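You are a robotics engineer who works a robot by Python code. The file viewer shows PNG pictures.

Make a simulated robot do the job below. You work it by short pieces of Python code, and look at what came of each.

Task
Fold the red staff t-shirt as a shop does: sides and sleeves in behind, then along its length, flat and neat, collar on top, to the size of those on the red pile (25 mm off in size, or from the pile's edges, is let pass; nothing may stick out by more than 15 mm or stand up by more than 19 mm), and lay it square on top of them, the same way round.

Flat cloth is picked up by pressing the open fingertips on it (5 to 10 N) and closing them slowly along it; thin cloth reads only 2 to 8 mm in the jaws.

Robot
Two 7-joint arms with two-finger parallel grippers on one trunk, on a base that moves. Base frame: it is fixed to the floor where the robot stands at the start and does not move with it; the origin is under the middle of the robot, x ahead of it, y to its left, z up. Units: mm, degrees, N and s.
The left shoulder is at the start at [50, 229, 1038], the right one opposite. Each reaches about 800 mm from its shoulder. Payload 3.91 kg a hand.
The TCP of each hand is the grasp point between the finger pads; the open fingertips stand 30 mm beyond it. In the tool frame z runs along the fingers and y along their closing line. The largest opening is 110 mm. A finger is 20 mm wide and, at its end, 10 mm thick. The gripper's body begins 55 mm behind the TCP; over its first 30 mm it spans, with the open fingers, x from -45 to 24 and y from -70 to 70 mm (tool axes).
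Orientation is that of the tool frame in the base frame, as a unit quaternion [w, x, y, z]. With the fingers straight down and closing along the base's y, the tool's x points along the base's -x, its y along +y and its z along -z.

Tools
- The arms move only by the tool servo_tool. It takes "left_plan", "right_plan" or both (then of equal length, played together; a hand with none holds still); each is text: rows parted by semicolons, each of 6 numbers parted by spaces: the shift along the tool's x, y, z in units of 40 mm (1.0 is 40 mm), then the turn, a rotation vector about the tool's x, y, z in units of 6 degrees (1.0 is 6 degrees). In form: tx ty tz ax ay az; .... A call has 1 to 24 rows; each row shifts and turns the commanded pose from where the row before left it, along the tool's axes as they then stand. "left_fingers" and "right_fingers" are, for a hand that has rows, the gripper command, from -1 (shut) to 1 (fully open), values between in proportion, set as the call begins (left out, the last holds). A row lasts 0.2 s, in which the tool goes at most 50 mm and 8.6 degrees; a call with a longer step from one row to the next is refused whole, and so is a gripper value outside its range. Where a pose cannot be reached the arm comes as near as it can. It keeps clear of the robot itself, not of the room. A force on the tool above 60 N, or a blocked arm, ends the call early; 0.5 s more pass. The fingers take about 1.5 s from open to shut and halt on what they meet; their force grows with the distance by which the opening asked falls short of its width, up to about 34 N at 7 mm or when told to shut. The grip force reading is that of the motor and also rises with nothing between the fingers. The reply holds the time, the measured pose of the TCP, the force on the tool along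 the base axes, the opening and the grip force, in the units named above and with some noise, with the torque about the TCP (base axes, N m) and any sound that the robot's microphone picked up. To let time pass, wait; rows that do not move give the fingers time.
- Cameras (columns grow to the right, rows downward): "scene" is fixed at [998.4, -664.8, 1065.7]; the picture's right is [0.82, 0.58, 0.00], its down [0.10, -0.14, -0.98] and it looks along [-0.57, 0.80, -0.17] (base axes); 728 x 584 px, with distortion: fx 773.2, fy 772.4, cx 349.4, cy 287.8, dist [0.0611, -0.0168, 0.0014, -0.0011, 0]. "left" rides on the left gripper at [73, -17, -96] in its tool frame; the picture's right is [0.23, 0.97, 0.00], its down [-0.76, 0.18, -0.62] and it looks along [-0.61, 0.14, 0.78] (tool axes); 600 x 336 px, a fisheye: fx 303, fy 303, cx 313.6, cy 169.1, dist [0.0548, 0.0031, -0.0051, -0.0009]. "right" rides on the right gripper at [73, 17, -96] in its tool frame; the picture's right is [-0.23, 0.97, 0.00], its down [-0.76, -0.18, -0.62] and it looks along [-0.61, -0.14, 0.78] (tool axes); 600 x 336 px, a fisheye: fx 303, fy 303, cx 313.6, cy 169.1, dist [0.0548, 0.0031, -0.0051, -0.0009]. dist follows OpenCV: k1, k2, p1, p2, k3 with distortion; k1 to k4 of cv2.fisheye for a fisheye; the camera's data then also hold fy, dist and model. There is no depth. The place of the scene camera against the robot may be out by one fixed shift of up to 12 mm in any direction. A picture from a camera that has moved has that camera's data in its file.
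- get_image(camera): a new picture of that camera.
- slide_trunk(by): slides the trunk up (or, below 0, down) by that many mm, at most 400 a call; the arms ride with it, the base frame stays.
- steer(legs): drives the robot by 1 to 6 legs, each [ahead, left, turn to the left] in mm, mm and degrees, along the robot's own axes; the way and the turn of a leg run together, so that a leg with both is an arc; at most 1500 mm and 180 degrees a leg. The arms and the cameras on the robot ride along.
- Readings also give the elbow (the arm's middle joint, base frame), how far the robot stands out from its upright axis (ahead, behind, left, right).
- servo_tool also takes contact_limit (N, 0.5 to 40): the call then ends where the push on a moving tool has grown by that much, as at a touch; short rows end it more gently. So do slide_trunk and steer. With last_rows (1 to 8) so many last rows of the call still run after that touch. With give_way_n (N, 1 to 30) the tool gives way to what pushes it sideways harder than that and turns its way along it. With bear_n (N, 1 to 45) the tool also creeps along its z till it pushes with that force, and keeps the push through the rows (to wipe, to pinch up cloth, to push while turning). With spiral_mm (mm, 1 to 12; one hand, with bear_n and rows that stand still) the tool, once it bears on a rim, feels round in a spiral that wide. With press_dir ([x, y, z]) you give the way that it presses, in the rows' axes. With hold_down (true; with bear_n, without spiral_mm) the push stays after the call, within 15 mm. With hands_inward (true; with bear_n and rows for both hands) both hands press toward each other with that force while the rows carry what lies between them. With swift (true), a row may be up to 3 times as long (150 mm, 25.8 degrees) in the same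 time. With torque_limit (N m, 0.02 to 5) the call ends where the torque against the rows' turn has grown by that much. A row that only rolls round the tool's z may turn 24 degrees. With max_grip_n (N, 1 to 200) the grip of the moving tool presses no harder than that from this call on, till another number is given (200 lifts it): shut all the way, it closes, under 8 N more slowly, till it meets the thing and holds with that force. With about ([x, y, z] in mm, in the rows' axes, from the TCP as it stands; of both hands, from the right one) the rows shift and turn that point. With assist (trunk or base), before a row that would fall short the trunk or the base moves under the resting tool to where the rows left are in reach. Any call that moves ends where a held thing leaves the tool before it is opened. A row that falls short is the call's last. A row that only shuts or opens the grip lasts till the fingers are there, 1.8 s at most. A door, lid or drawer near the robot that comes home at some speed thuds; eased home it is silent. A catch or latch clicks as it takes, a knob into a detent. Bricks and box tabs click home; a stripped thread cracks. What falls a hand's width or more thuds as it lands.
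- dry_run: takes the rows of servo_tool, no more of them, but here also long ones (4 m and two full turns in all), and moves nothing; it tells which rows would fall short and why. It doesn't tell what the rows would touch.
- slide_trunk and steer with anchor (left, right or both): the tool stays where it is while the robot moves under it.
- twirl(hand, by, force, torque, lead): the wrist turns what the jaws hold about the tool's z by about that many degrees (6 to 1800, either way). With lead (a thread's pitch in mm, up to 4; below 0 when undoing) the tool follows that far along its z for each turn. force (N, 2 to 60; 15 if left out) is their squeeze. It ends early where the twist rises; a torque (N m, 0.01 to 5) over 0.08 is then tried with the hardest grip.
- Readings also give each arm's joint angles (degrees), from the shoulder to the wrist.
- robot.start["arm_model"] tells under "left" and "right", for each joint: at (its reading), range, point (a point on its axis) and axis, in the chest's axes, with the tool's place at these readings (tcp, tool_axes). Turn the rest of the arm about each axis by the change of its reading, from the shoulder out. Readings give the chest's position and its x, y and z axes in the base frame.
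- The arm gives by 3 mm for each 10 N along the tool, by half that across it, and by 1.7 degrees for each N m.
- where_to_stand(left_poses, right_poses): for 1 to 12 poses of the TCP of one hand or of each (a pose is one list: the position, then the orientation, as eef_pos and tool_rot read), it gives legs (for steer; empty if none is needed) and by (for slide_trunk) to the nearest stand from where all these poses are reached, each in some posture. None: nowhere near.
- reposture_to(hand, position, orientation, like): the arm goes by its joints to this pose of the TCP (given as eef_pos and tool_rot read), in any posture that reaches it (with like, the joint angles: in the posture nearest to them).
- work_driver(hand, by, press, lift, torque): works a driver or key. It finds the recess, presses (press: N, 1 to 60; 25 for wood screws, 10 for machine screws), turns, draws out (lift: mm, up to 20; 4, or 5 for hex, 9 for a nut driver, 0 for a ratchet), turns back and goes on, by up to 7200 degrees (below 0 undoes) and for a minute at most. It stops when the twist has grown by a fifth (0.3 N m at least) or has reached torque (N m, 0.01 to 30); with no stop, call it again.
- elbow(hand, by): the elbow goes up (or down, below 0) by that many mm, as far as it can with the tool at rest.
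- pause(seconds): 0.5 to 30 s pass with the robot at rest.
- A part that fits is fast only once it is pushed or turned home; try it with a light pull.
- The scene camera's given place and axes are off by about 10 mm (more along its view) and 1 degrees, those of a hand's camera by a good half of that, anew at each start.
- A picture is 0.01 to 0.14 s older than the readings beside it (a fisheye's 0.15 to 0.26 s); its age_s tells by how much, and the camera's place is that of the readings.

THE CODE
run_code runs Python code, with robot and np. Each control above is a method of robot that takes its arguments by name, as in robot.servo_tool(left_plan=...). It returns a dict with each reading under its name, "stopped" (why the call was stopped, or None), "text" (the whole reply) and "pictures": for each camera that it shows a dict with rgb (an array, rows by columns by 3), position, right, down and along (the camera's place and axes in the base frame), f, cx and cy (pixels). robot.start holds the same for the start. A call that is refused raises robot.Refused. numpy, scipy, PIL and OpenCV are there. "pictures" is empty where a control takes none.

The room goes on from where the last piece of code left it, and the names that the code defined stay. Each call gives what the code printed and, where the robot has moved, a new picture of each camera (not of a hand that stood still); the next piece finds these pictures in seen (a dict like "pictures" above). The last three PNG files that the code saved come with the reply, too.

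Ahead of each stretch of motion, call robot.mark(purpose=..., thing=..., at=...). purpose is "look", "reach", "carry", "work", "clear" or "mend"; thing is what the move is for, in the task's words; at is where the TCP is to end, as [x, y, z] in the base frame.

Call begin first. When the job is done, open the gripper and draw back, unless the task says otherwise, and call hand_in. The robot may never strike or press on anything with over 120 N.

Request:
begin()

```text
The code runs in /workdir/runs/start0.
t: 0.0
left_eef_pos: [466.4, 118.4, 1104.8]
left_tool_rot: [0.001, -0.002, 1.0, -0.004]
left_contact_force: [0.0, 0.0, 0.0]
left_wrist_torque: [0.0, 0.0, 0.0]
left_width: 109.8
left_finger_force: 0.0
left_joint angles: [136.8, 22.4, -114.4, 77.4, -47.8, 96.3, -131.7]
left_elbow: [257.0, 330.2, 1246.1]
right_eef_pos: [347.0, -227.9, 1109.2]
right_tool_rot: [0.001, -0.001, 1.0, 0.003]
right_contact_force: [0.0, 0.0, 0.0]
right_wrist_torque: [0.0, 0.0, 0.0]
right_width: 109.8
right_finger_force: 0.1
right_joint angles: [154.4, 48.4, -119.6, 107.0, -46.0, 100.1, -128.5]
right_elbow: [154.0, -449.0, 1230.9]
trunk travel left (down, up): [-258.0, 245.0]
robot x, y, heading: [-2.1, -1.3, -0.2]
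stands out: [520.0, 300.0, 400.0, 520.0]
chest position: [0.1, 0.1, 1037.8]
chest axes: [[1.0, 0.0, 0.0], [0.0, 1.0, 0.0], [0.0, 0.0, 1.0]]
at 0 s; pictures: scene, right, left
```

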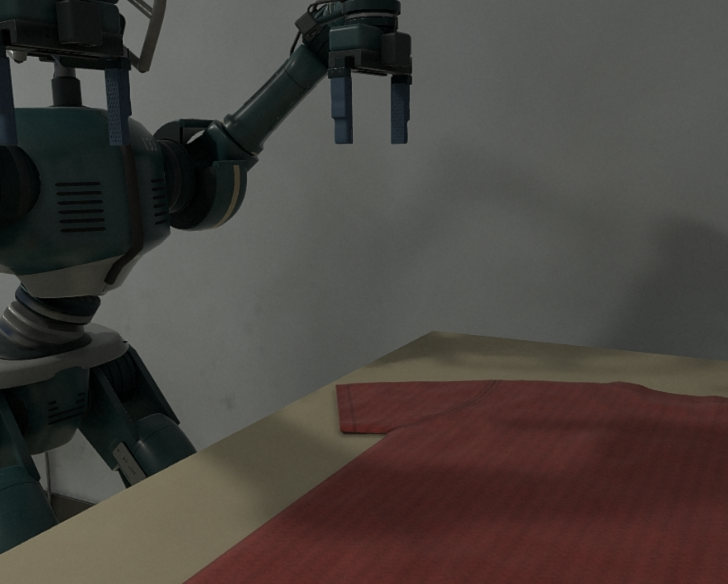

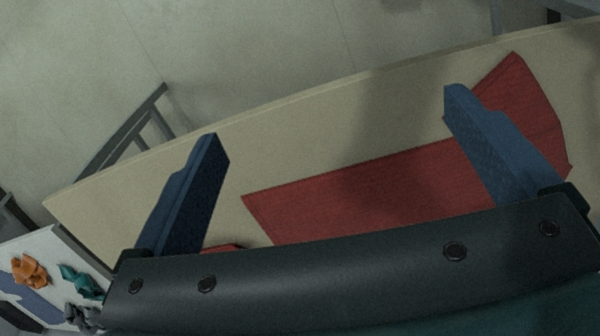

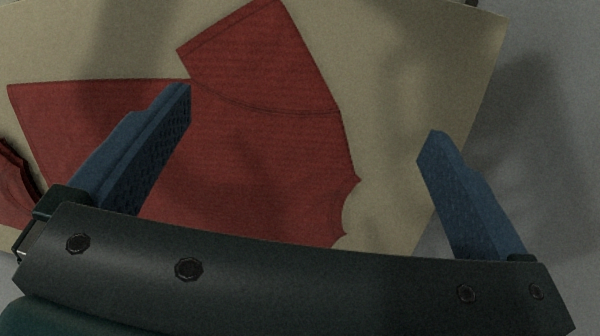

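```python
import pprint
s=robot.start
for k,v in s.items():
    if k=='pictures':
        for c,p in v.items():
            print(c,{kk:(vv if kk!='rgb' else vv.shape) for kk,vv in p.items()})
    elif k!='text': print(k,v)
import os; print(os.getcwd(), os.listdir('.'))
from PIL import Image
for c,p in s['pictures'].items():
    im=Image.fromarray(p['rgb']); im=im.resize((im.width*2,im.height*2),Image.LANCZOS)
    a=np.clip((np.array(im)/255.)**0.7*255*1.15,0,255).astype('uint8')
    Image.fromarray(a).save(f's_{c}.png')
```

```text
stopped None
t 0.0
left_eef_pos [466.4, 118.4, 1104.8]
left_tool_rot [0.001, -0.002, 1.0, -0.004]
left_contact_force [0.0, 0.0, 0.0]
left_wrist_torque [0.0, 0.0, 0.0]
left_width 109.8
left_finger_force 0.0
left_joint angles [136.8, 22.4, -114.4, 77.4, -47.8, 96.3, -131.7]
left_elbow [257.0, 330.2, 1246.1]
right_eef_pos [347.0, -227.9, 1109.2]
right_tool_rot [0.001, -0.001, 1.0, 0.003]
right_contact_force [0.0, 0.0, 0.0]
right_wrist_torque [0.0, 0.0, 0.0]
right_width 109.8
right_finger_force 0.1
right_joint angles [154.4, 48.4, -119.6, 107.0, -46.0, 100.1, -128.5]
right_elbow [154.0, -449.0, 1230.9]
trunk travel left (down, up) [-258.0, 245.0]
robot x, y, heading [-2.1, -1.3, -0.2]
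stands out [520.0, 300.0, 400.0, 520.0]
chest position [0.1, 0.1, 1037.8]
chest axes [[1.0, 0.0, 0.0], [0.0, 1.0, 0.0], [0.0, 0.0, 1.0]]
scene {'position': array([ 998.4, -664.8, 1065.7]), 'right': array([0.8163, 0.5777, 0.    ]), 'down': array([ 0.0999, -0.1412, -0.9849]), 'along': array([-0.5689,  0.804 , -0.173 ]), 'f': 773.2, 'cx': 349.4, 'cy': 287.8, 'fy': 772.4, 'dist': array([ 0.0611, -0.0168,  0.0014, -0.0011,  0.    ]), 'model': 'radial', 'age_s': 0.048, 'rgb': (584, 728, 3)}
right {'position': array([ 273.6, -211.5, 1204.3]), 'right': array([0.2254, 0.9743, 0.0058]), 'down': array([ 0.7605, -0.1796,  0.624 ]), 'along': array([ 0.609 , -0.1363, -0.7814]), 'f': 303.0, 'cx': 313.6, 'cy': 169.1, 'fy': 303.0, 'dist': array([ 0.0548,  0.0031, -0.0051, -0.0009]), 'model': 'fisheye', 'age_s': 0.197, 'rgb': (336, 600, 3)}
left {'position': array([ 394.3,  101.7, 1201.2]), 'right': array([-0.2313,  0.9728, -0.0087]), 'down': array([0.7597, 0.1861, 0.623 ]), 'along': array([ 0.6078,  0.1376, -0.7821]), 'f': 303.0, 'cx': 313.6, 'cy': 169.1, 'fy': 303.0, 'dist': array([ 0.0548,  0.0031, -0.0051, -0.0009]), 'model': 'fisheye', 'age_s': 0.242, 'rgb': (336, 600, 3)}
arm_model {'left': {'at': [136.81, 22.39, -114.44, 77.4, -47.77, 96.35, -131.74], 'range': [[-66.0, 170.0], [-23.0, 147.0], [-147.0, 147.0], [2.0, 144.0], [-164.0, 164.0], [-115.0, 115.0], [-172.0, 172.0]], 'point': [[50.0, 164.6, 0.0], [50.0, 229.0, 0.0], [108.9, 264.4, 62.7], [257.0, 330.2, 208.4], [330.7, 270.5, 232.9], [466.2, 119.8, 256.9], [466.3, 119.4, 201.9]], 'axis': [[0.0, -1.0, 0.0], [-0.7291, 0.0, 0.6844], [-0.6328, -0.3809, -0.6741], [0.5559, 0.3826, -0.738], [-0.6641, 0.7384, -0.1174], [0.7438, 0.6683, -0.0039], [-0.0016, 0.0077, 1.0]], 'slides': [False, False, False, False, False, False, False], 'tcp':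 [466.5, 118.4, 66.9], 'tool_axes': [[-1.0, -0.0035, -0.0016], [-0.0035, 1.0, -0.0077], [0.0016, -0.0077, -1.0]]}, 'right': {'at': [154.38, 48.38, -119.59, 106.95, -46.01, 100.14, -128.46], 'range': [[-66.0, 170.0], [-23.0, 147.0], [-147.0, 147.0], [2.0, 144.0], [-164.0, 164.0], [-115.0, 115.0], [-172.0, 172.0]], 'point': [[50.0, -164.6, 0.0], [50.0, -229.0, 0.0], [76.7, -298.5, 55.7], [153.6, -449.2, 193.1], [222.0, -386.2, 224.2], [346.6, -229.0, 261.3], [346.7, -228.7, 206.3]], 'axis': [[0.0, -1.0, 0.0], [0.9017, 0.0, -0.4325], [0.2872, -0.7476, 0.5988], [-0.6244, 0.328, 0.7089], [0.6111, 0.7704, 0.1818], [-0.7837, 0.6211, 0.0021], [0.002, 0.0059, -1.0]], 'slides': [False, False, False, False, False, False, False], 'tcp': [347.0, -227.9, 71.3], 'tool_axes': [[-1.0, -0.0011, -0.002], [-0.0011, 1.0, 0.0059], [0.002, 0.0059, -1.0]]}}
/workdir/runs/start0 ['now.json', '.link', '.new', '.mark', '.shown', 'printed.txt', 'pics']
at 0 s; pictures: s_scene.png, s_right.png, s_left.png
```

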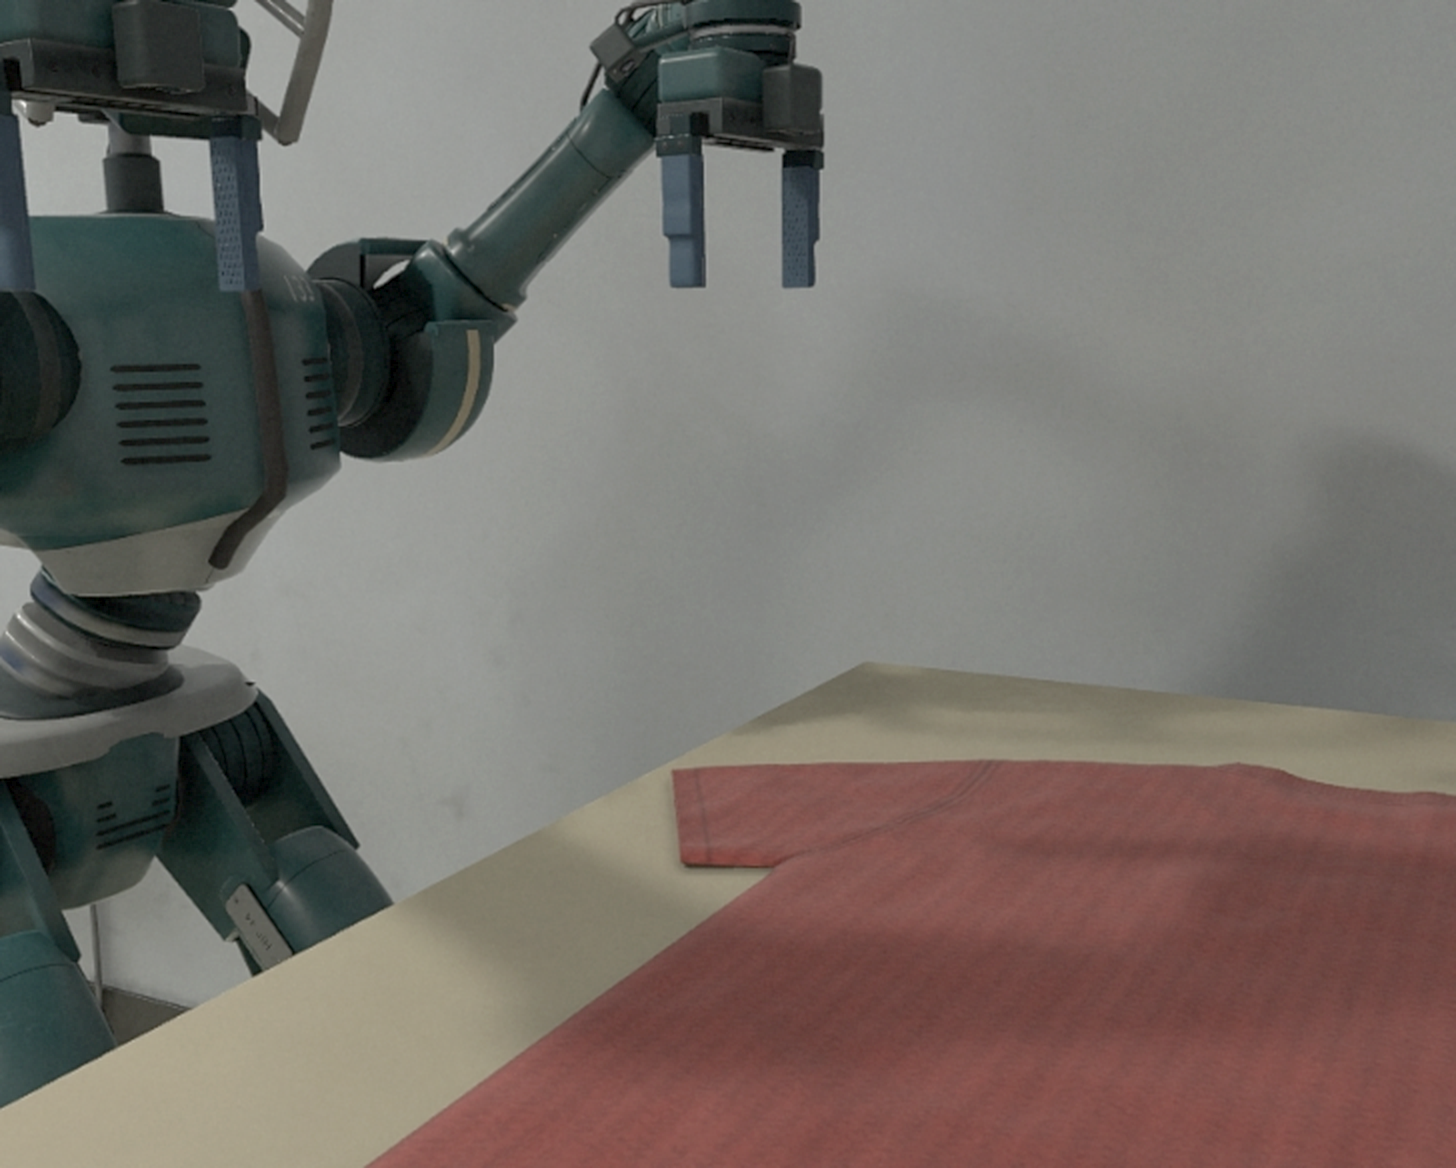

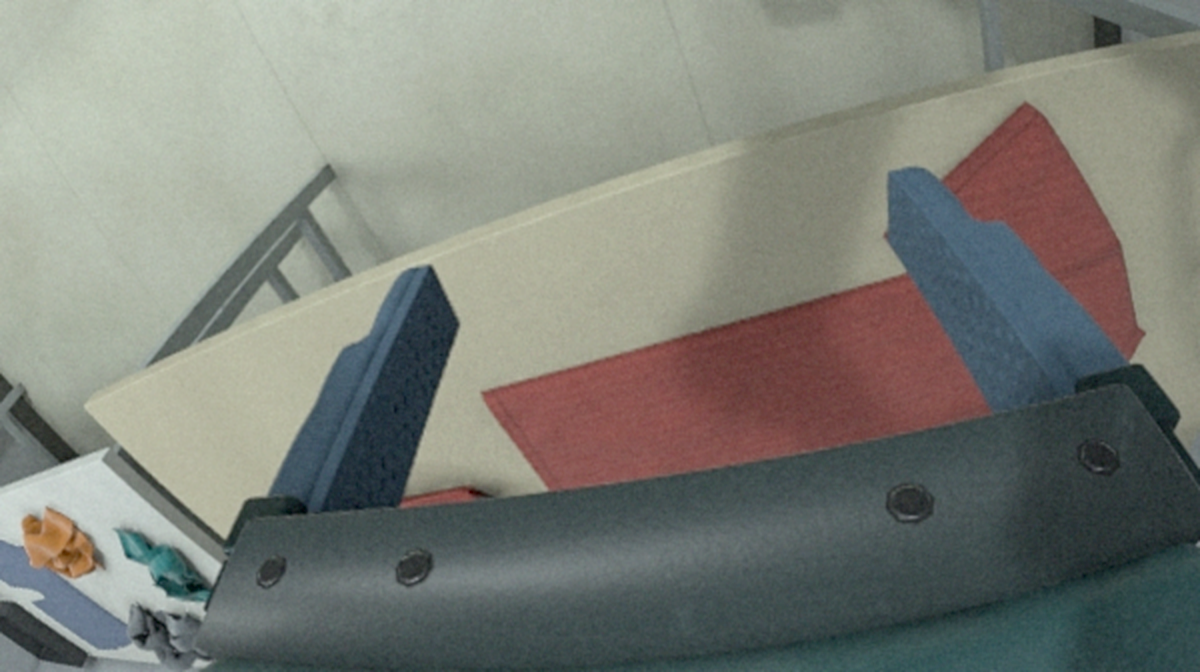

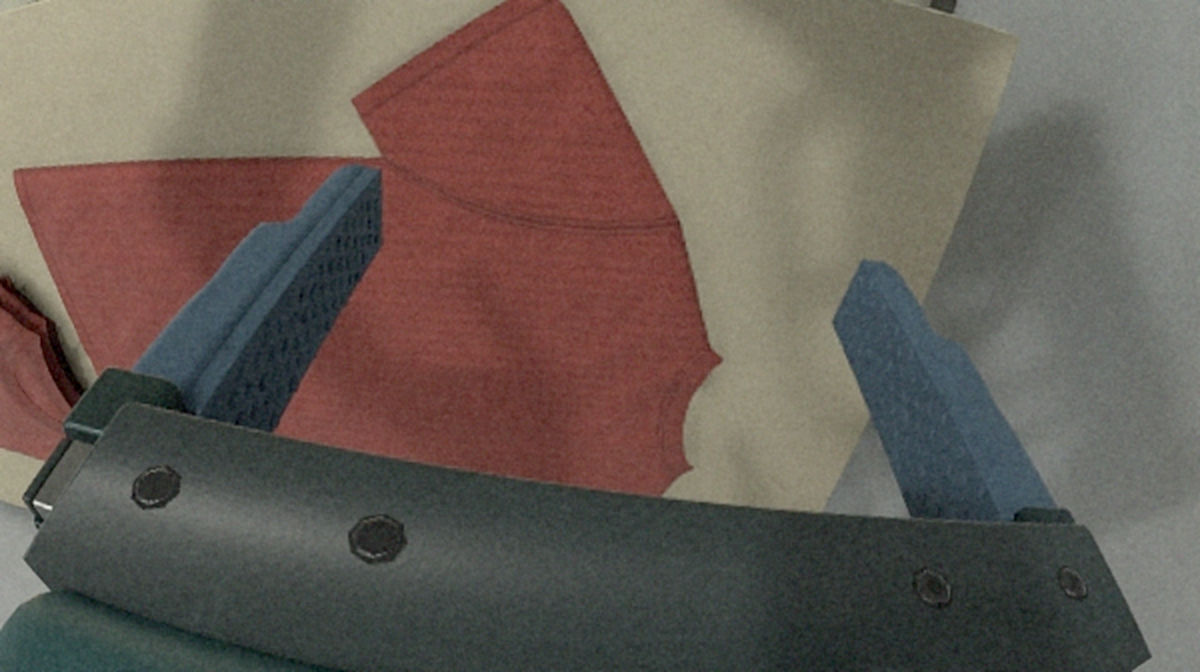

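```python
import cv2, numpy as np
from scipy.spatial.transform import Rotation as Rot, Slerp
def Kof(p): return np.array([[p['f'],0,p['cx']],[0,p.get('fy',p['f']),p['cy']],[0,0,1.]])
def Rc(p): return np.array([p['right'],p['down'],p['along']],float)
def ray(p,uv):
    uv=np.array(uv,float).reshape(-1,1,2)
    if p['model']=='fisheye': n=cv2.fisheye.undistortPoints(uv,Kof(p),np.array(p['dist'],float))
    else: n=cv2.undistortPoints(uv,Kof(p),np.array(p['dist'],float))
    n=n.reshape(-1,2); d=np.c_[n,np.ones(len(n))]@Rc(p)
    return d/np.linalg.norm(d,axis=1)[:,None]
def onz(p,uv,z):
    d=ray(p,uv); o=np.array(p['position'],float)
    return o+d*((z-o[2])/d[:,2])[:,None]
def proj(p,P):
    P=np.array(P,float).reshape(-1,3); c=(P-p['position'])@Rc(p).T
    if p['model']=='fisheye':
        r=np.hypot(c[:,0],c[:,1]); th=np.arctan2(r,c[:,2]); k=p['dist']
        td=th*(1+k[0]*th**2+k[1]*th**4+k[2]*th**6+k[3]*th**8)
        s=td/np.maximum(r,1e-9); uv=np.c_[p['f']*c[:,0]*s+p['cx'],p['fy']*c[:,1]*s+p['cy']]
        uv[th>1.45]=-1000
    else:
        x=c[:,0]/c[:,2];y=c[:,1]/c[:,2];k=p['dist'];r2=x*x+y*y
        g=1+k[0]*r2+k[1]*r2**2+k[4]*r2**3
        xd=x*g+2*k[2]*x*y+k[3]*(r2+2*x*x); yd=y*g+k[2]*(r2+2*y*y)+2*k[3]*x*y
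        uv=np.c_[p['f']*xd+p['cx'],p['fy']*yd+p['cy']]; uv[(c[:,2]<=0)|(r2>1.0)]=-1000
    return uv
def tri(obs):
    A=np.zeros((3,3));b=np.zeros(3)
    for p,uv in obs:
        d=ray(p,uv)[0];M=np.eye(3)-np.outer(d,d);A+=M;b+=M@p['position']
    X=np.linalg.solve(A,b)
    return X,[np.round(proj(p,X)[0]-np.array(uv),1) for p,uv in obs]
def bright(a): return np.clip((a/255.)**0.7*255*1.15,0,255).astype('uint8')
def topmap(p,z,xr=(200,1200),yr=(-900,600),s=1.0,grid=100):
    # picture: up = +x, left = +y
    xs=np.arange(xr[1],xr[0],-1/s); ys=np.arange(yr[1],yr[0],-1/s)
    Y,X=np.meshgrid(ys,xs); uv=proj(p,np.c_[X.ravel(),Y.ravel(),np.full(X.size,z)]).astype('float32')
    im=cv2.remap(bright(p['rgb']),uv[:,0].reshape(X.shape),uv[:,1].reshape(X.shape),cv2.INTER_CUBIC)
    if grid:
        ov=im.copy()
        for x in range(int(np.ceil(xr[0]/grid))*grid,int(xr[1]),grid):
            r=int(round((xr[1]-x)*s)); cv2.line(ov,(0,r),(im.shape[1],r),(255,255,0),1)
        for y in range(int(np.ceil(yr[0]/grid))*grid,int(yr[1]),grid):
            c=int(round((yr[1]-y)*s)); cv2.line(ov,(c,0),(c,im.shape[0]),(255,255,0),1)
        im=cv2.addWeighted(im,0.7,ov,0.3,0)
        for x in range(int(np.ceil(xr[0]/grid))*grid,int(xr[1]),grid):
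            cv2.putText(im,str(x),(2,int((xr[1]-x)*s)-2),0,0.45,(0,255,255),1)
        for y in range(int(np.ceil(yr[0]/grid))*grid,int(yr[1]),grid):
            cv2.putText(im,str(y),(int((yr[1]-y)*s)+2,12),0,0.45,(0,255,255),1)
    return im
def save(n,im): Image.fromarray(im).save(n+'.png')
def big(p,k=2,box=None):
    a=bright(p['rgb'])
    if box: a=a[box[1]:box[3],box[0]:box[2]]
    return cv2.resize(a,None,fx=k,fy=k,interpolation=cv2.INTER_CUBIC)
P0=robot.start['pictures'];S,L,R=P0['scene'],P0['left'],P0['right']
print('sleeve low',tri([(S,(341,432)),(L,(176,50))]))
print('sleeve top',tri([(S,(336,385)),(R,(513,51))]))
print('hem corner',tri([(L,(7,85)),(R,(241,196))]))
print('shoulder',tri([(S,(496,380)),(L,(340,110)),(R,(560,123))]))
print('neck',tri([(S,(620,382)),(L,(361,179)),(R,(572,166))]))
print('table corner',tri([(S,(433,331)),(L,(509,18))]))
```

```text
sleeve low (array([555.20807057, -65.90990314, 786.65574359]), [array([-7.3,  0.4]), array([2.6, 4.3])])
sleeve top (array([448.54496348,  78.30210632, 778.29386052]), [array([-2.4,  2.1]), array([1.9, 1.6])])
hem corner (array([ 636.24207802, -436.33669522,  796.71310162]), [array([ 2.3, -4.9]), array([-0.2,  5.3])])
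shoulder (array([601.79843426, 197.29750463, 783.61041822]), [array([-7. ,  1.1]), array([4.9, 4.7]), array([-2.8,  1.3])])
neck (array([729.93141281, 275.45556221, 782.16021899]), [array([-7.2,  3.2]), array([4. , 4.3]), array([-2.4,  1.4])])
table corner (array([390.45532768, 403.3384777 , 774.75028895]), [array([-9.1,  3. ]), array([ 2.5, 10.1])])
at 0 s; pictures: none, as the robot has not moved
```

```python
for c in P0: save('m_'+c,topmap(P0[c],785,(200,1400),(-1100,600),0.8))
```

```text
at 0 s; pictures: m_scene.png, m_right.png, m_left.png
```

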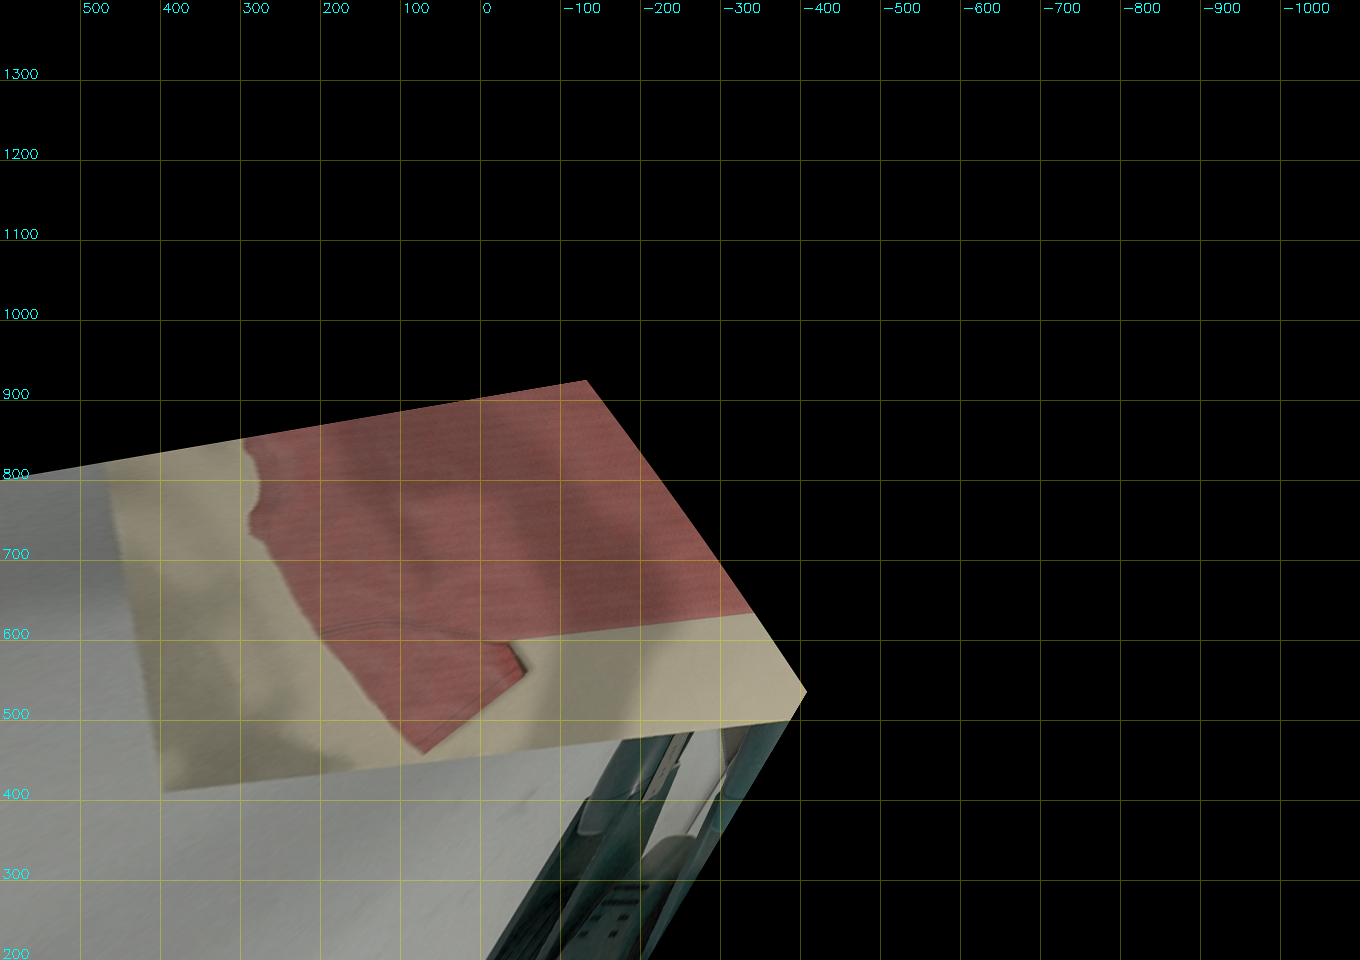

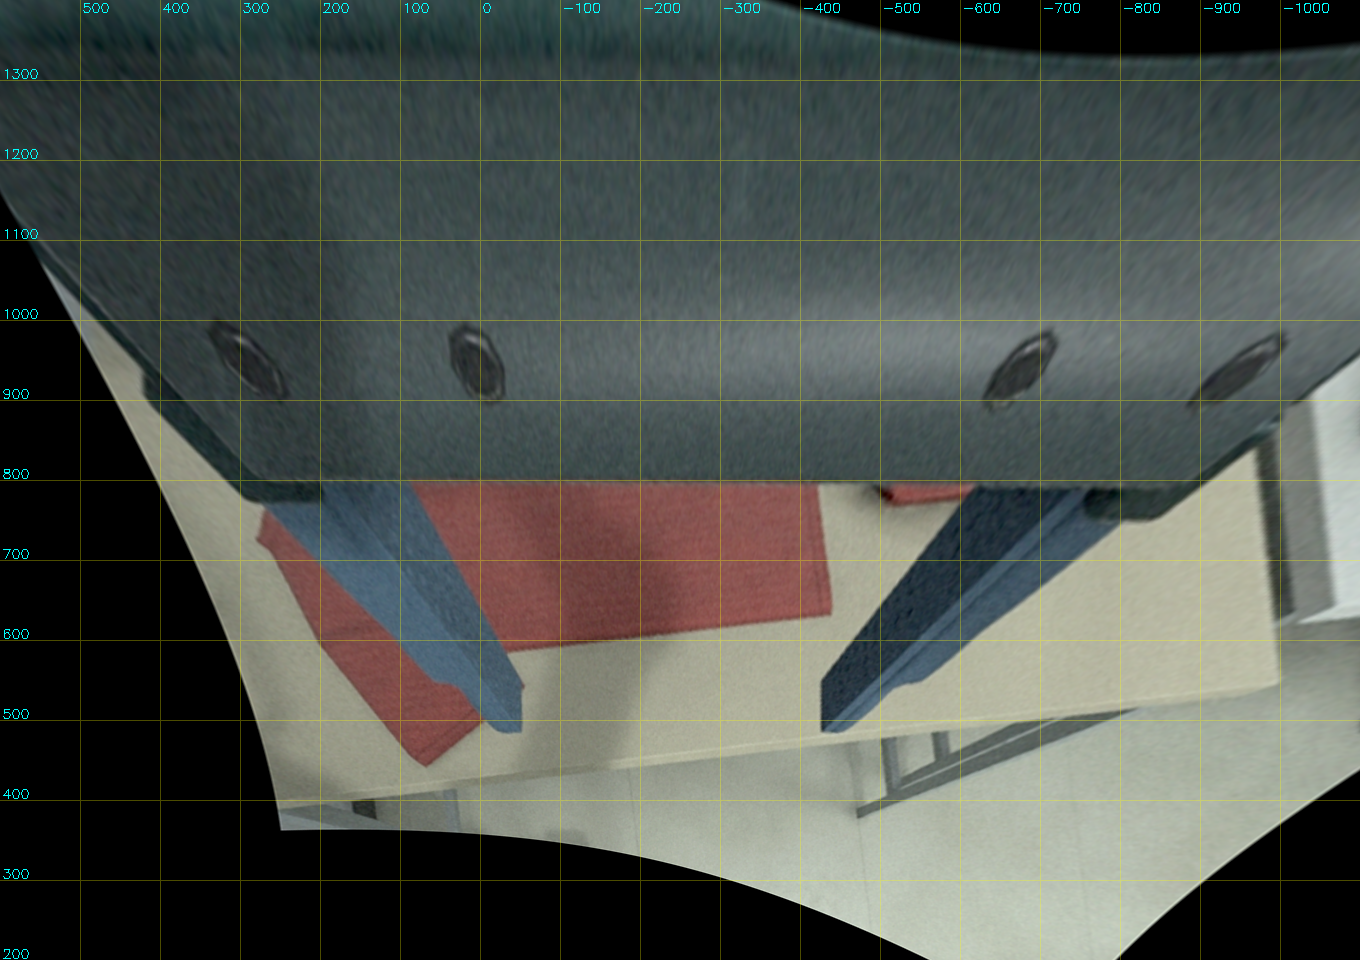

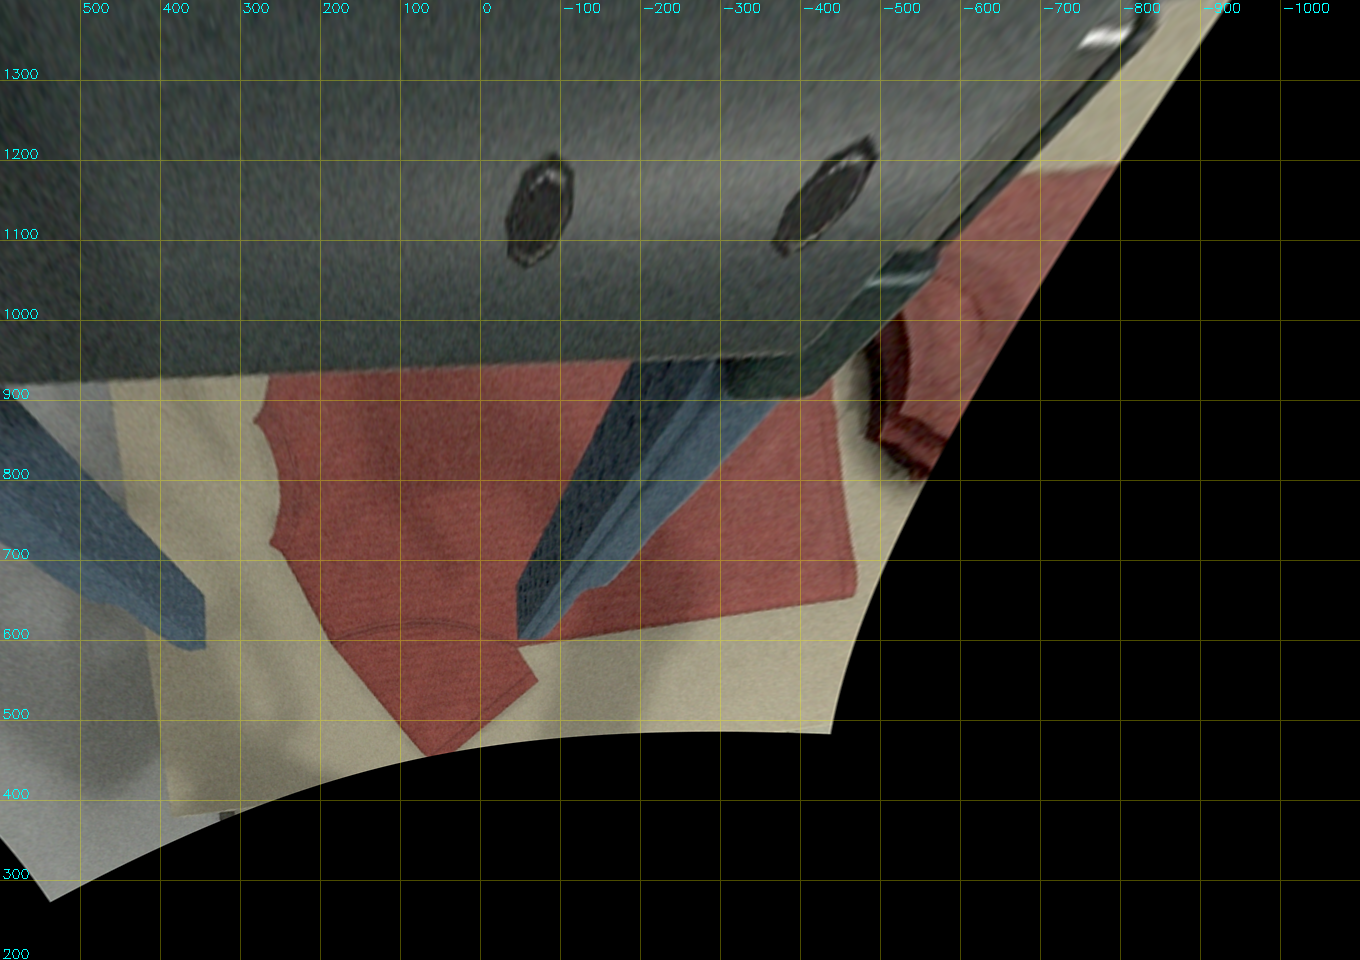

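```python
def q2R(q): return Rot.from_quat([q[1],q[2],q[3],q[0]])
def R2q(r):
    q=r.as_quat(); return [float(q[3]),float(q[0]),float(q[1]),float(q[2])]
DOWN=q2R([0,0,1,0])
def ori(yaw=0,tilt=0,roll=0,spin=0):
    # tilt>0: fingers lean ahead (along heading yaw); roll about heading; spin about the tool's z
    return Rot.from_euler('z',yaw,degrees=True)*Rot.from_euler('x',roll,degrees=True)*Rot.from_euler('y',-tilt,degrees=True)*DOWN*Rot.from_euler('z',spin,degrees=True)
def pose(p,r): return [float(x) for x in p]+R2q(r)
print(ori(0,30).as_matrix())
for nm,p,o in [('near sleeve',(520,50,815),ori()),('mid',(800,0,815),ori()),('far side',(1030,0,815),ori()),('far side t',(1030,0,815),ori(0,45)),('far sleeve',(1150,150,815),ori()),('far sleeve t',(1150,150,815),ori(0,45)),('pile',(1000,-650,870),ori()),('pile t',(1000,-650,870),ori(0,45))]:
    try:
        r=robot.where_to_stand(left_poses=[pose(p,o)])
        print(nm,r['text'])
    except Exception as e: print(nm,'ERR',e)
```

```text
[[-0.8660254  0.         0.5      ]
 [ 0.         1.         0.       ]
 [-0.5        0.        -0.8660254]]
near sleeve legs: [[0.0, -75.0, 0.0]]
by: 0.0
mid legs: [[300.0, -75.0, 0.0]]
by: 0.0
far side legs: [[225.0, 75.0, 0.0], [0.0, 0.0, -90.0]]
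by: 0.0
far side t legs: [[225.0, 0.0, 0.0], [0.0, 0.0, -60.0]]
by: 0.0
far sleeve legs: None
by: None
far sleeve t legs: [[225.0, 0.0, 0.0], [0.0, 0.0, -60.0]]
by: -100.0
pile legs: [[300.0, -675.0, 0.0], [0.0, 0.0, -60.0]]
by: 0.0
pile t legs: [[300.0, -600.0, 0.0], [0.0, 0.0, -30.0]]
by: 0.0
at 0 s; pictures: scene
```

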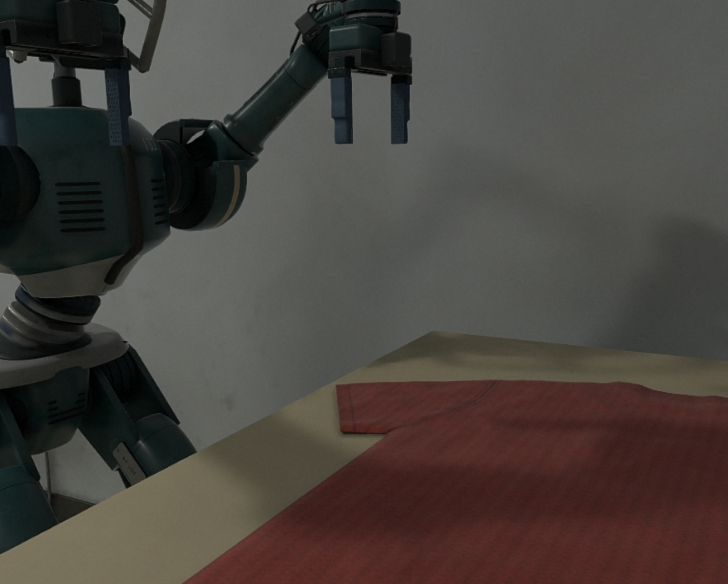

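```python
ST={'r':robot.start}
def cur(h):
    r=ST['r']; return np.array(r[h+'_eef_pos'],float), q2R(r[h+'_tool_rot'])
def upd(r,show=True):
    ST['r']=r
    if show:
        print('t',r.get('t'),'stopped',r.get('stopped'),'base',r.get('robot x, y, heading'),'chest',r.get('chest position'))
        for h in('left','right'):
            print(' ',h,r[h+'_eef_pos'],r[h+'_tool_rot'],'F',r[h+'_contact_force'],'w',r[h+'_width'],'g',r[h+'_finger_force'],'J',r[h+'_joint angles'])
    return r
def rows_from(p0,R0,poses):
    out=[];p,Rr=np.array(p0,float),R0
    for (q,Q) in poses:
        t=Rr.inv().apply(np.array(q,float)-p)/40; a=np.degrees((Rr.inv()*Q).as_rotvec())/6
        out.append(' '.join('%.4f'%v for v in np.r_[t,a])); p,Rr=np.array(q,float),Q
    return '; '.join(out)
def ease(n):
    # trapezoid speed profile
    v=np.minimum(1,np.minimum(np.arange(1,n+1),np.arange(n,0,-1))/2.2); return np.cumsum(v)/v.sum()
def sample(way,n,smooth=True,eas=True):
    P=np.array([w[0] for w in way],float); Rs=Rot.concatenate([w[1] for w in way])
    d=[max(np.linalg.norm(P[i+1]-P[i]),np.degrees((Rs[i].inv()*Rs[i+1]).magnitude())*5.8,1e-3) for i in range(len(P)-1)]
    s=np.r_[0,np.cumsum(d)]; s/=s[-1]
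    u=np.clip(ease(n) if eas else np.arange(1,n+1)/n,0,1)
    if smooth and len(P)>2:
        from scipy.interpolate import PchipInterpolator
        Q=PchipInterpolator(s,P)(u)
    else: Q=np.c_[[np.interp(u,s,P[:,k]) for k in range(3)]].T
    RR=Slerp(s,Rs)(u)
    return [(Q[i],RR[i]) for i in range(n)]
def okstep(st,ps,v,w):
    p,r=st
    for q,Q in ps:
        if np.linalg.norm(q-p)>v or np.degrees((r.inv()*Q).magnitude())>w: return False
        p,r=q,Q
    return True
def plan(left=None,right=None,v=46,w=8,n=None,start=None,**kw):
    W={h:[(start or {}).get(h) or cur(h)]+list(x) for h,x in(('left',left),('right',right)) if x}
    for m in ([n] if n else range(1,200)):
        Sx={h:sample(W[h],m,**kw) for h in W}
        if n or all(okstep(W[h][0],Sx[h],v,w) for h in W): break
    return {h:(W[h][0],Sx[h]) for h in W}
def dry(pl):
    r=robot.dry_run(**{h+'_plan':rows_from(*pl[h][0],pl[h][1][::max(1,int(np.ceil(len(pl[h][1])/23)))][:-1]+[pl[h][1][-1]]) for h in pl}); print(r['text']); return r
def run(pl,show=True,**kw):
    n=len(next(iter(pl.values()))[1]); k=int(np.ceil(n/24)); cuts=[round(i*n/k) for i in range(k+1)]
    for a,b in zip(cuts[:-1],cuts[1:]):
        args={h+'_plan':rows_from(*(pl[h][0] if a==0 else pl[h][1][a-1]),pl[h][1][a:b]) for h in pl}
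        r=upd(robot.servo_tool(**args,**kw),show and b==n)
        if r['stopped']: print('STOP',r['stopped']); break
    return r
pl=plan(left=[((480,60,1330),ori(0,20))],right=[((520,-450,1250),ori(-15,25))])
print(len(pl['left'][1])); dry(pl)
```

```text
9
left hand would fall short: row 9 (row 9: joint 3, 6 at its end (1 is at the shoulder); short by 12.0 mm and 1.0 degrees; the last pose is in reach with the trunk moved by 100.0 mm; with assist the robot looks for a place from which the rows are in reach)
at 0 s; pictures: scene
```

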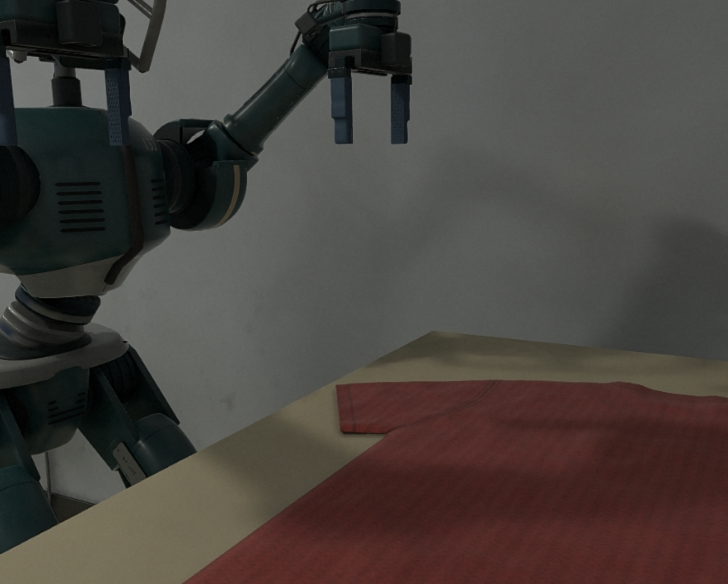

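```python
pl=plan(left=[((560,60,1270),ori(0,25))],right=[((560,-480,1200),ori(-15,25))])
r=dry(pl)
if 'fall short' not in r['text']:
    robot.mark(purpose='look',thing='red t-shirt and red pile',at=[560,-480,1200])
    r=run(pl)
    P1={c:robot.get_image(camera=c)['pictures'][c] for c in('left','right')}
    for c in P1: save('b_'+c,big(P1[c]))
```

```text
left hand would fall short: row 9 (row 9: the arm is stretched; short by 4.0 mm and 0.0 degrees; the last pose is in reach with the trunk moved by 100.0 mm; with assist the robot looks for a place from which the rows are in reach)
at 0 s; pictures: scene
```

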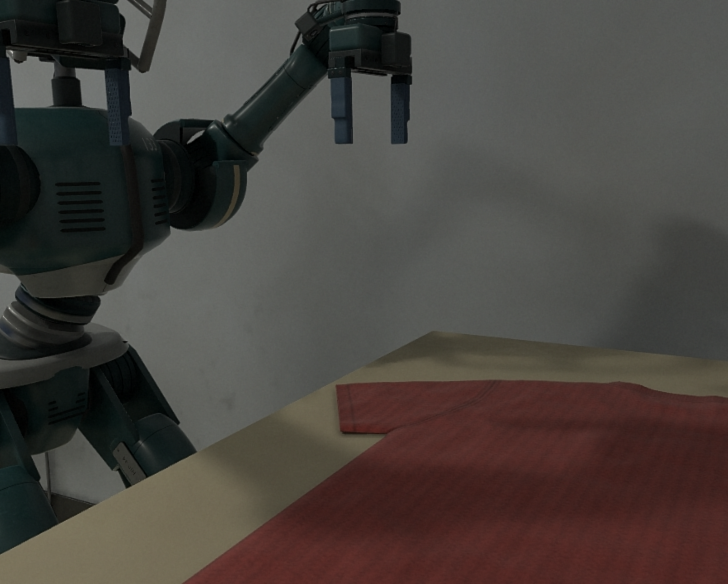

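```python
pl=plan(left=[((545,80,1250),ori(0,25))],right=[((560,-480,1200),ori(-15,25))])
r=dry(pl)
if 'fall short' not in r['text']:
    robot.mark(purpose='look',thing='red t-shirt and red pile',at=[560,-480,1200])
    r=run(pl)
    P1={c:robot.get_image(camera=c)['pictures'][c] for c in('left','right')}
    for c in P1: save('b_'+c,big(P1[c]))
```

```text
every row is in reach
t 2.7 stopped None base [-2.1, -1.3, -0.2] chest [0.2, -0.0, 1037.6]
  left [544.8, 79.8, 1250.4] [0.216, 0.0, 0.976, 0.001] F [-0.2, 0.2, 0.5] w 109.8 g 0.0 J [140.4, 4.1, -111.4, 41.3, -59.2, 97.1, -145.7]
  right [559.7, -480.6, 1200.0] [0.215, 0.125, 0.968, -0.029] F [0.0, 0.3, 0.3] w 109.8 g 0.1 J [133.3, 39.7, -107.4, 35.5, -83.9, 98.4, -173.0]
at 3 s; pictures: scene, right, left, b_left.png, b_right.png
```

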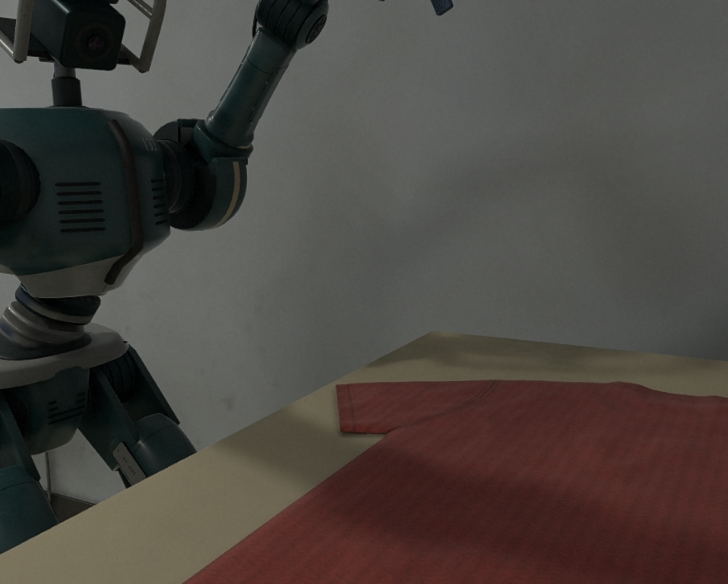

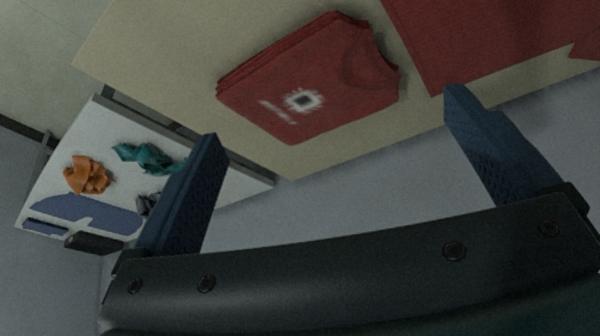

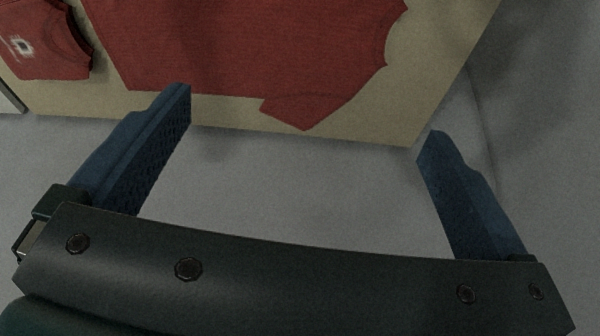

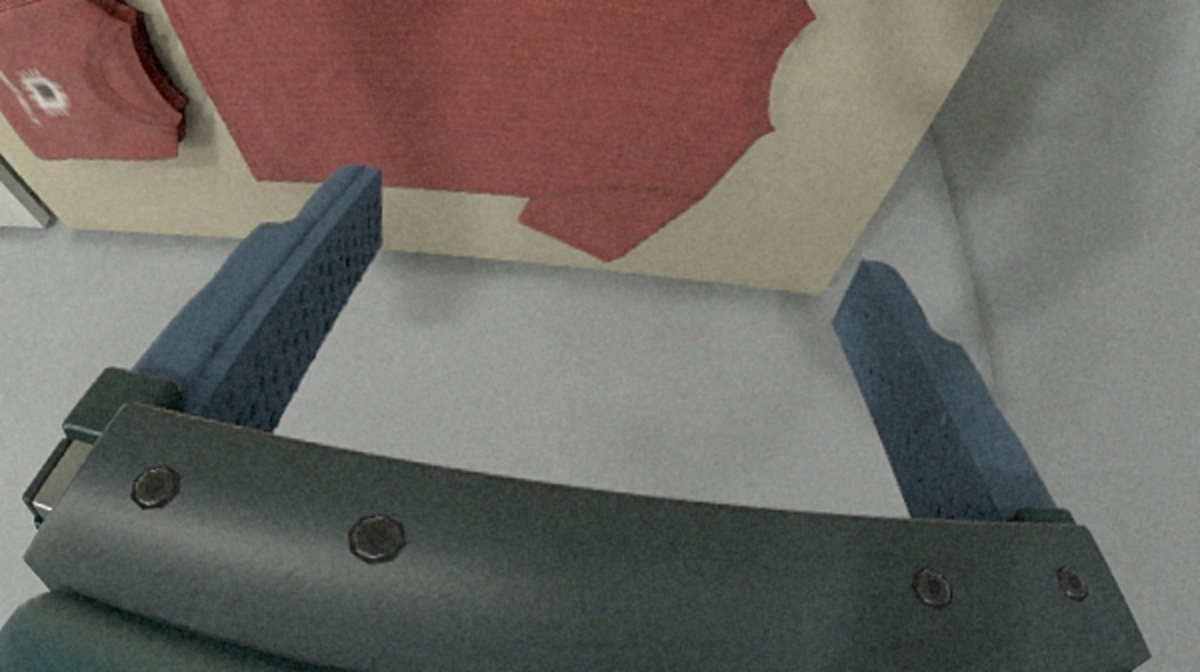

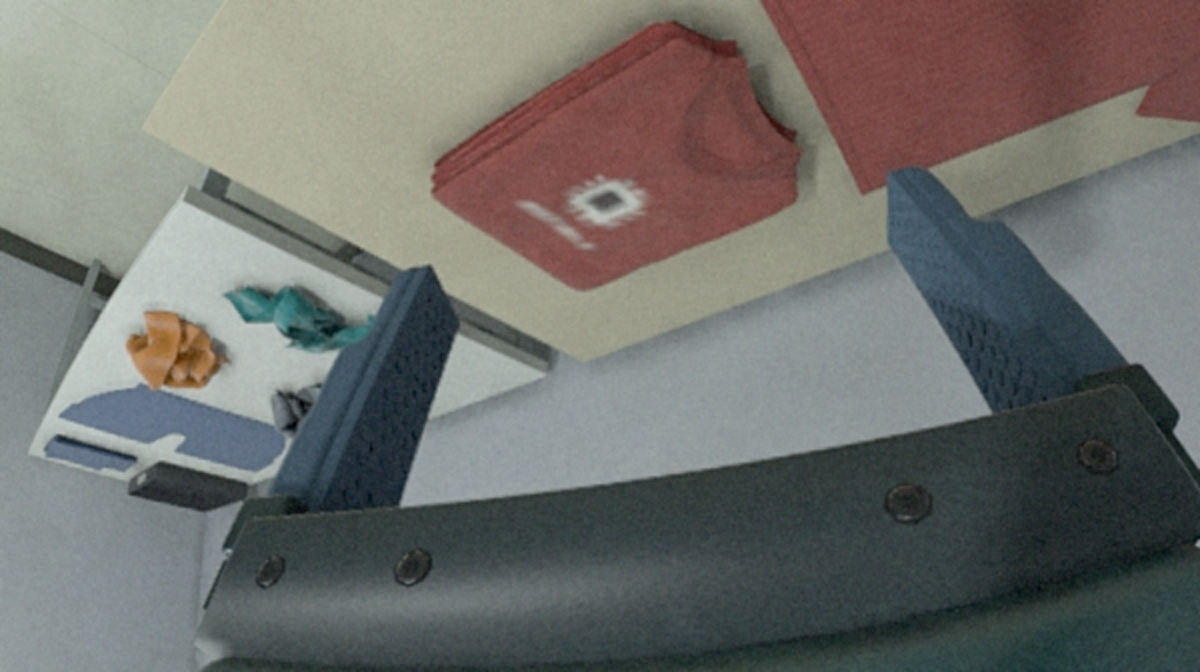

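```python
for c in P1: save('m_'+c,topmap(P1[c],785,(300,1400),(-1100,600),0.8))
L1,R1=P1['left'],P1['right']
def h(u,v): return (u/2-0.25,v/2-0.25)
print('far hem',tri([(L1,h(256,180)),(R1,h(863,194))]))
print('far sleeve low',tri([(L1,h(519,221)),(R1,h(1138,114))]))
print('far armpit',tri([(L1,h(529,198)),(R1,h(1149,86))]))
print('table far right',tri([(L1,h(70,229)),(R1,h(585,361))]))
print('pile far shoulder',tri([(L1,h(178,156)),(R1,h(797,201))]))
print('pile far neck',tri([(L1,h(184,112)),(R1,h(800,150))]))
print('pile near neck',tri([(L1,h(130,22)),(R1,h(745,57))]))
print('pile far bottom',tri([(L1,h(42,158)),(R1,h(582,290))]))
print('logo',tri([(L1,h(45,92)),(R1,h(608,202))]))
print('near neck',tri([(L1,h(816,17)),(L,(361,179)),(R,(572,166))]))
print('far neck',tri([(L1,h(774,129)),(L,(346,234))]))
```

```text
far hem (array([1109.80988905, -384.07233975,  808.90337447]), [array([ 0.6, -3.3]), array([1.1, 3.6])])
far sleeve low (array([1117.89277545,    5.31492197,  804.75387579]), [array([ 0.3, -1.4]), array([0.4, 1.5])])
far armpit (array([1072.63118081,   14.73400557,  799.41489123]), [array([ 0.3, -0.9]), array([0.3, 1. ])])
table far right (array([1349.03530676, -917.68182622,  801.42935172]), [array([ 0.8, -4.6]), array([1.5, 4.9])])
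pile far shoulder (array([1026.68385466, -462.69522993,  848.20974157]), [array([ 0.6, -3.5]), array([1.3, 4. ])])
pile far neck (array([ 966.67330228, -440.29425773,  827.03906508]), [array([ 0.4, -2.6]), array([1., 3.])])
pile near neck (array([ 817.69447372, -455.43588191,  834.1747805 ]), [array([ 0.3, -3.3]), array([1.6, 3.9])])
pile far bottom (array([1068.13343937, -761.96368397,  843.67106176]), [array([ 0.7, -4.6]), array([1.8, 5.1])])
logo (array([ 914.32073007, -641.63086889,  852.98891648]), [array([ 0.5, -4.2]), array([2. , 4.9])])
near neck (array([707.98200094, 254.26900458, 803.72828797]), [array([ 3.9, -1.8]), array([-1.7,  1.1]), array([-1.3,  1.6])])
far neck (array([889.41877889, 285.21730319, 771.66461681]), [array([1.8, 0.7]), array([-1.9, -0.6])])
at 3 s; pictures: m_left.png, m_right.png
```

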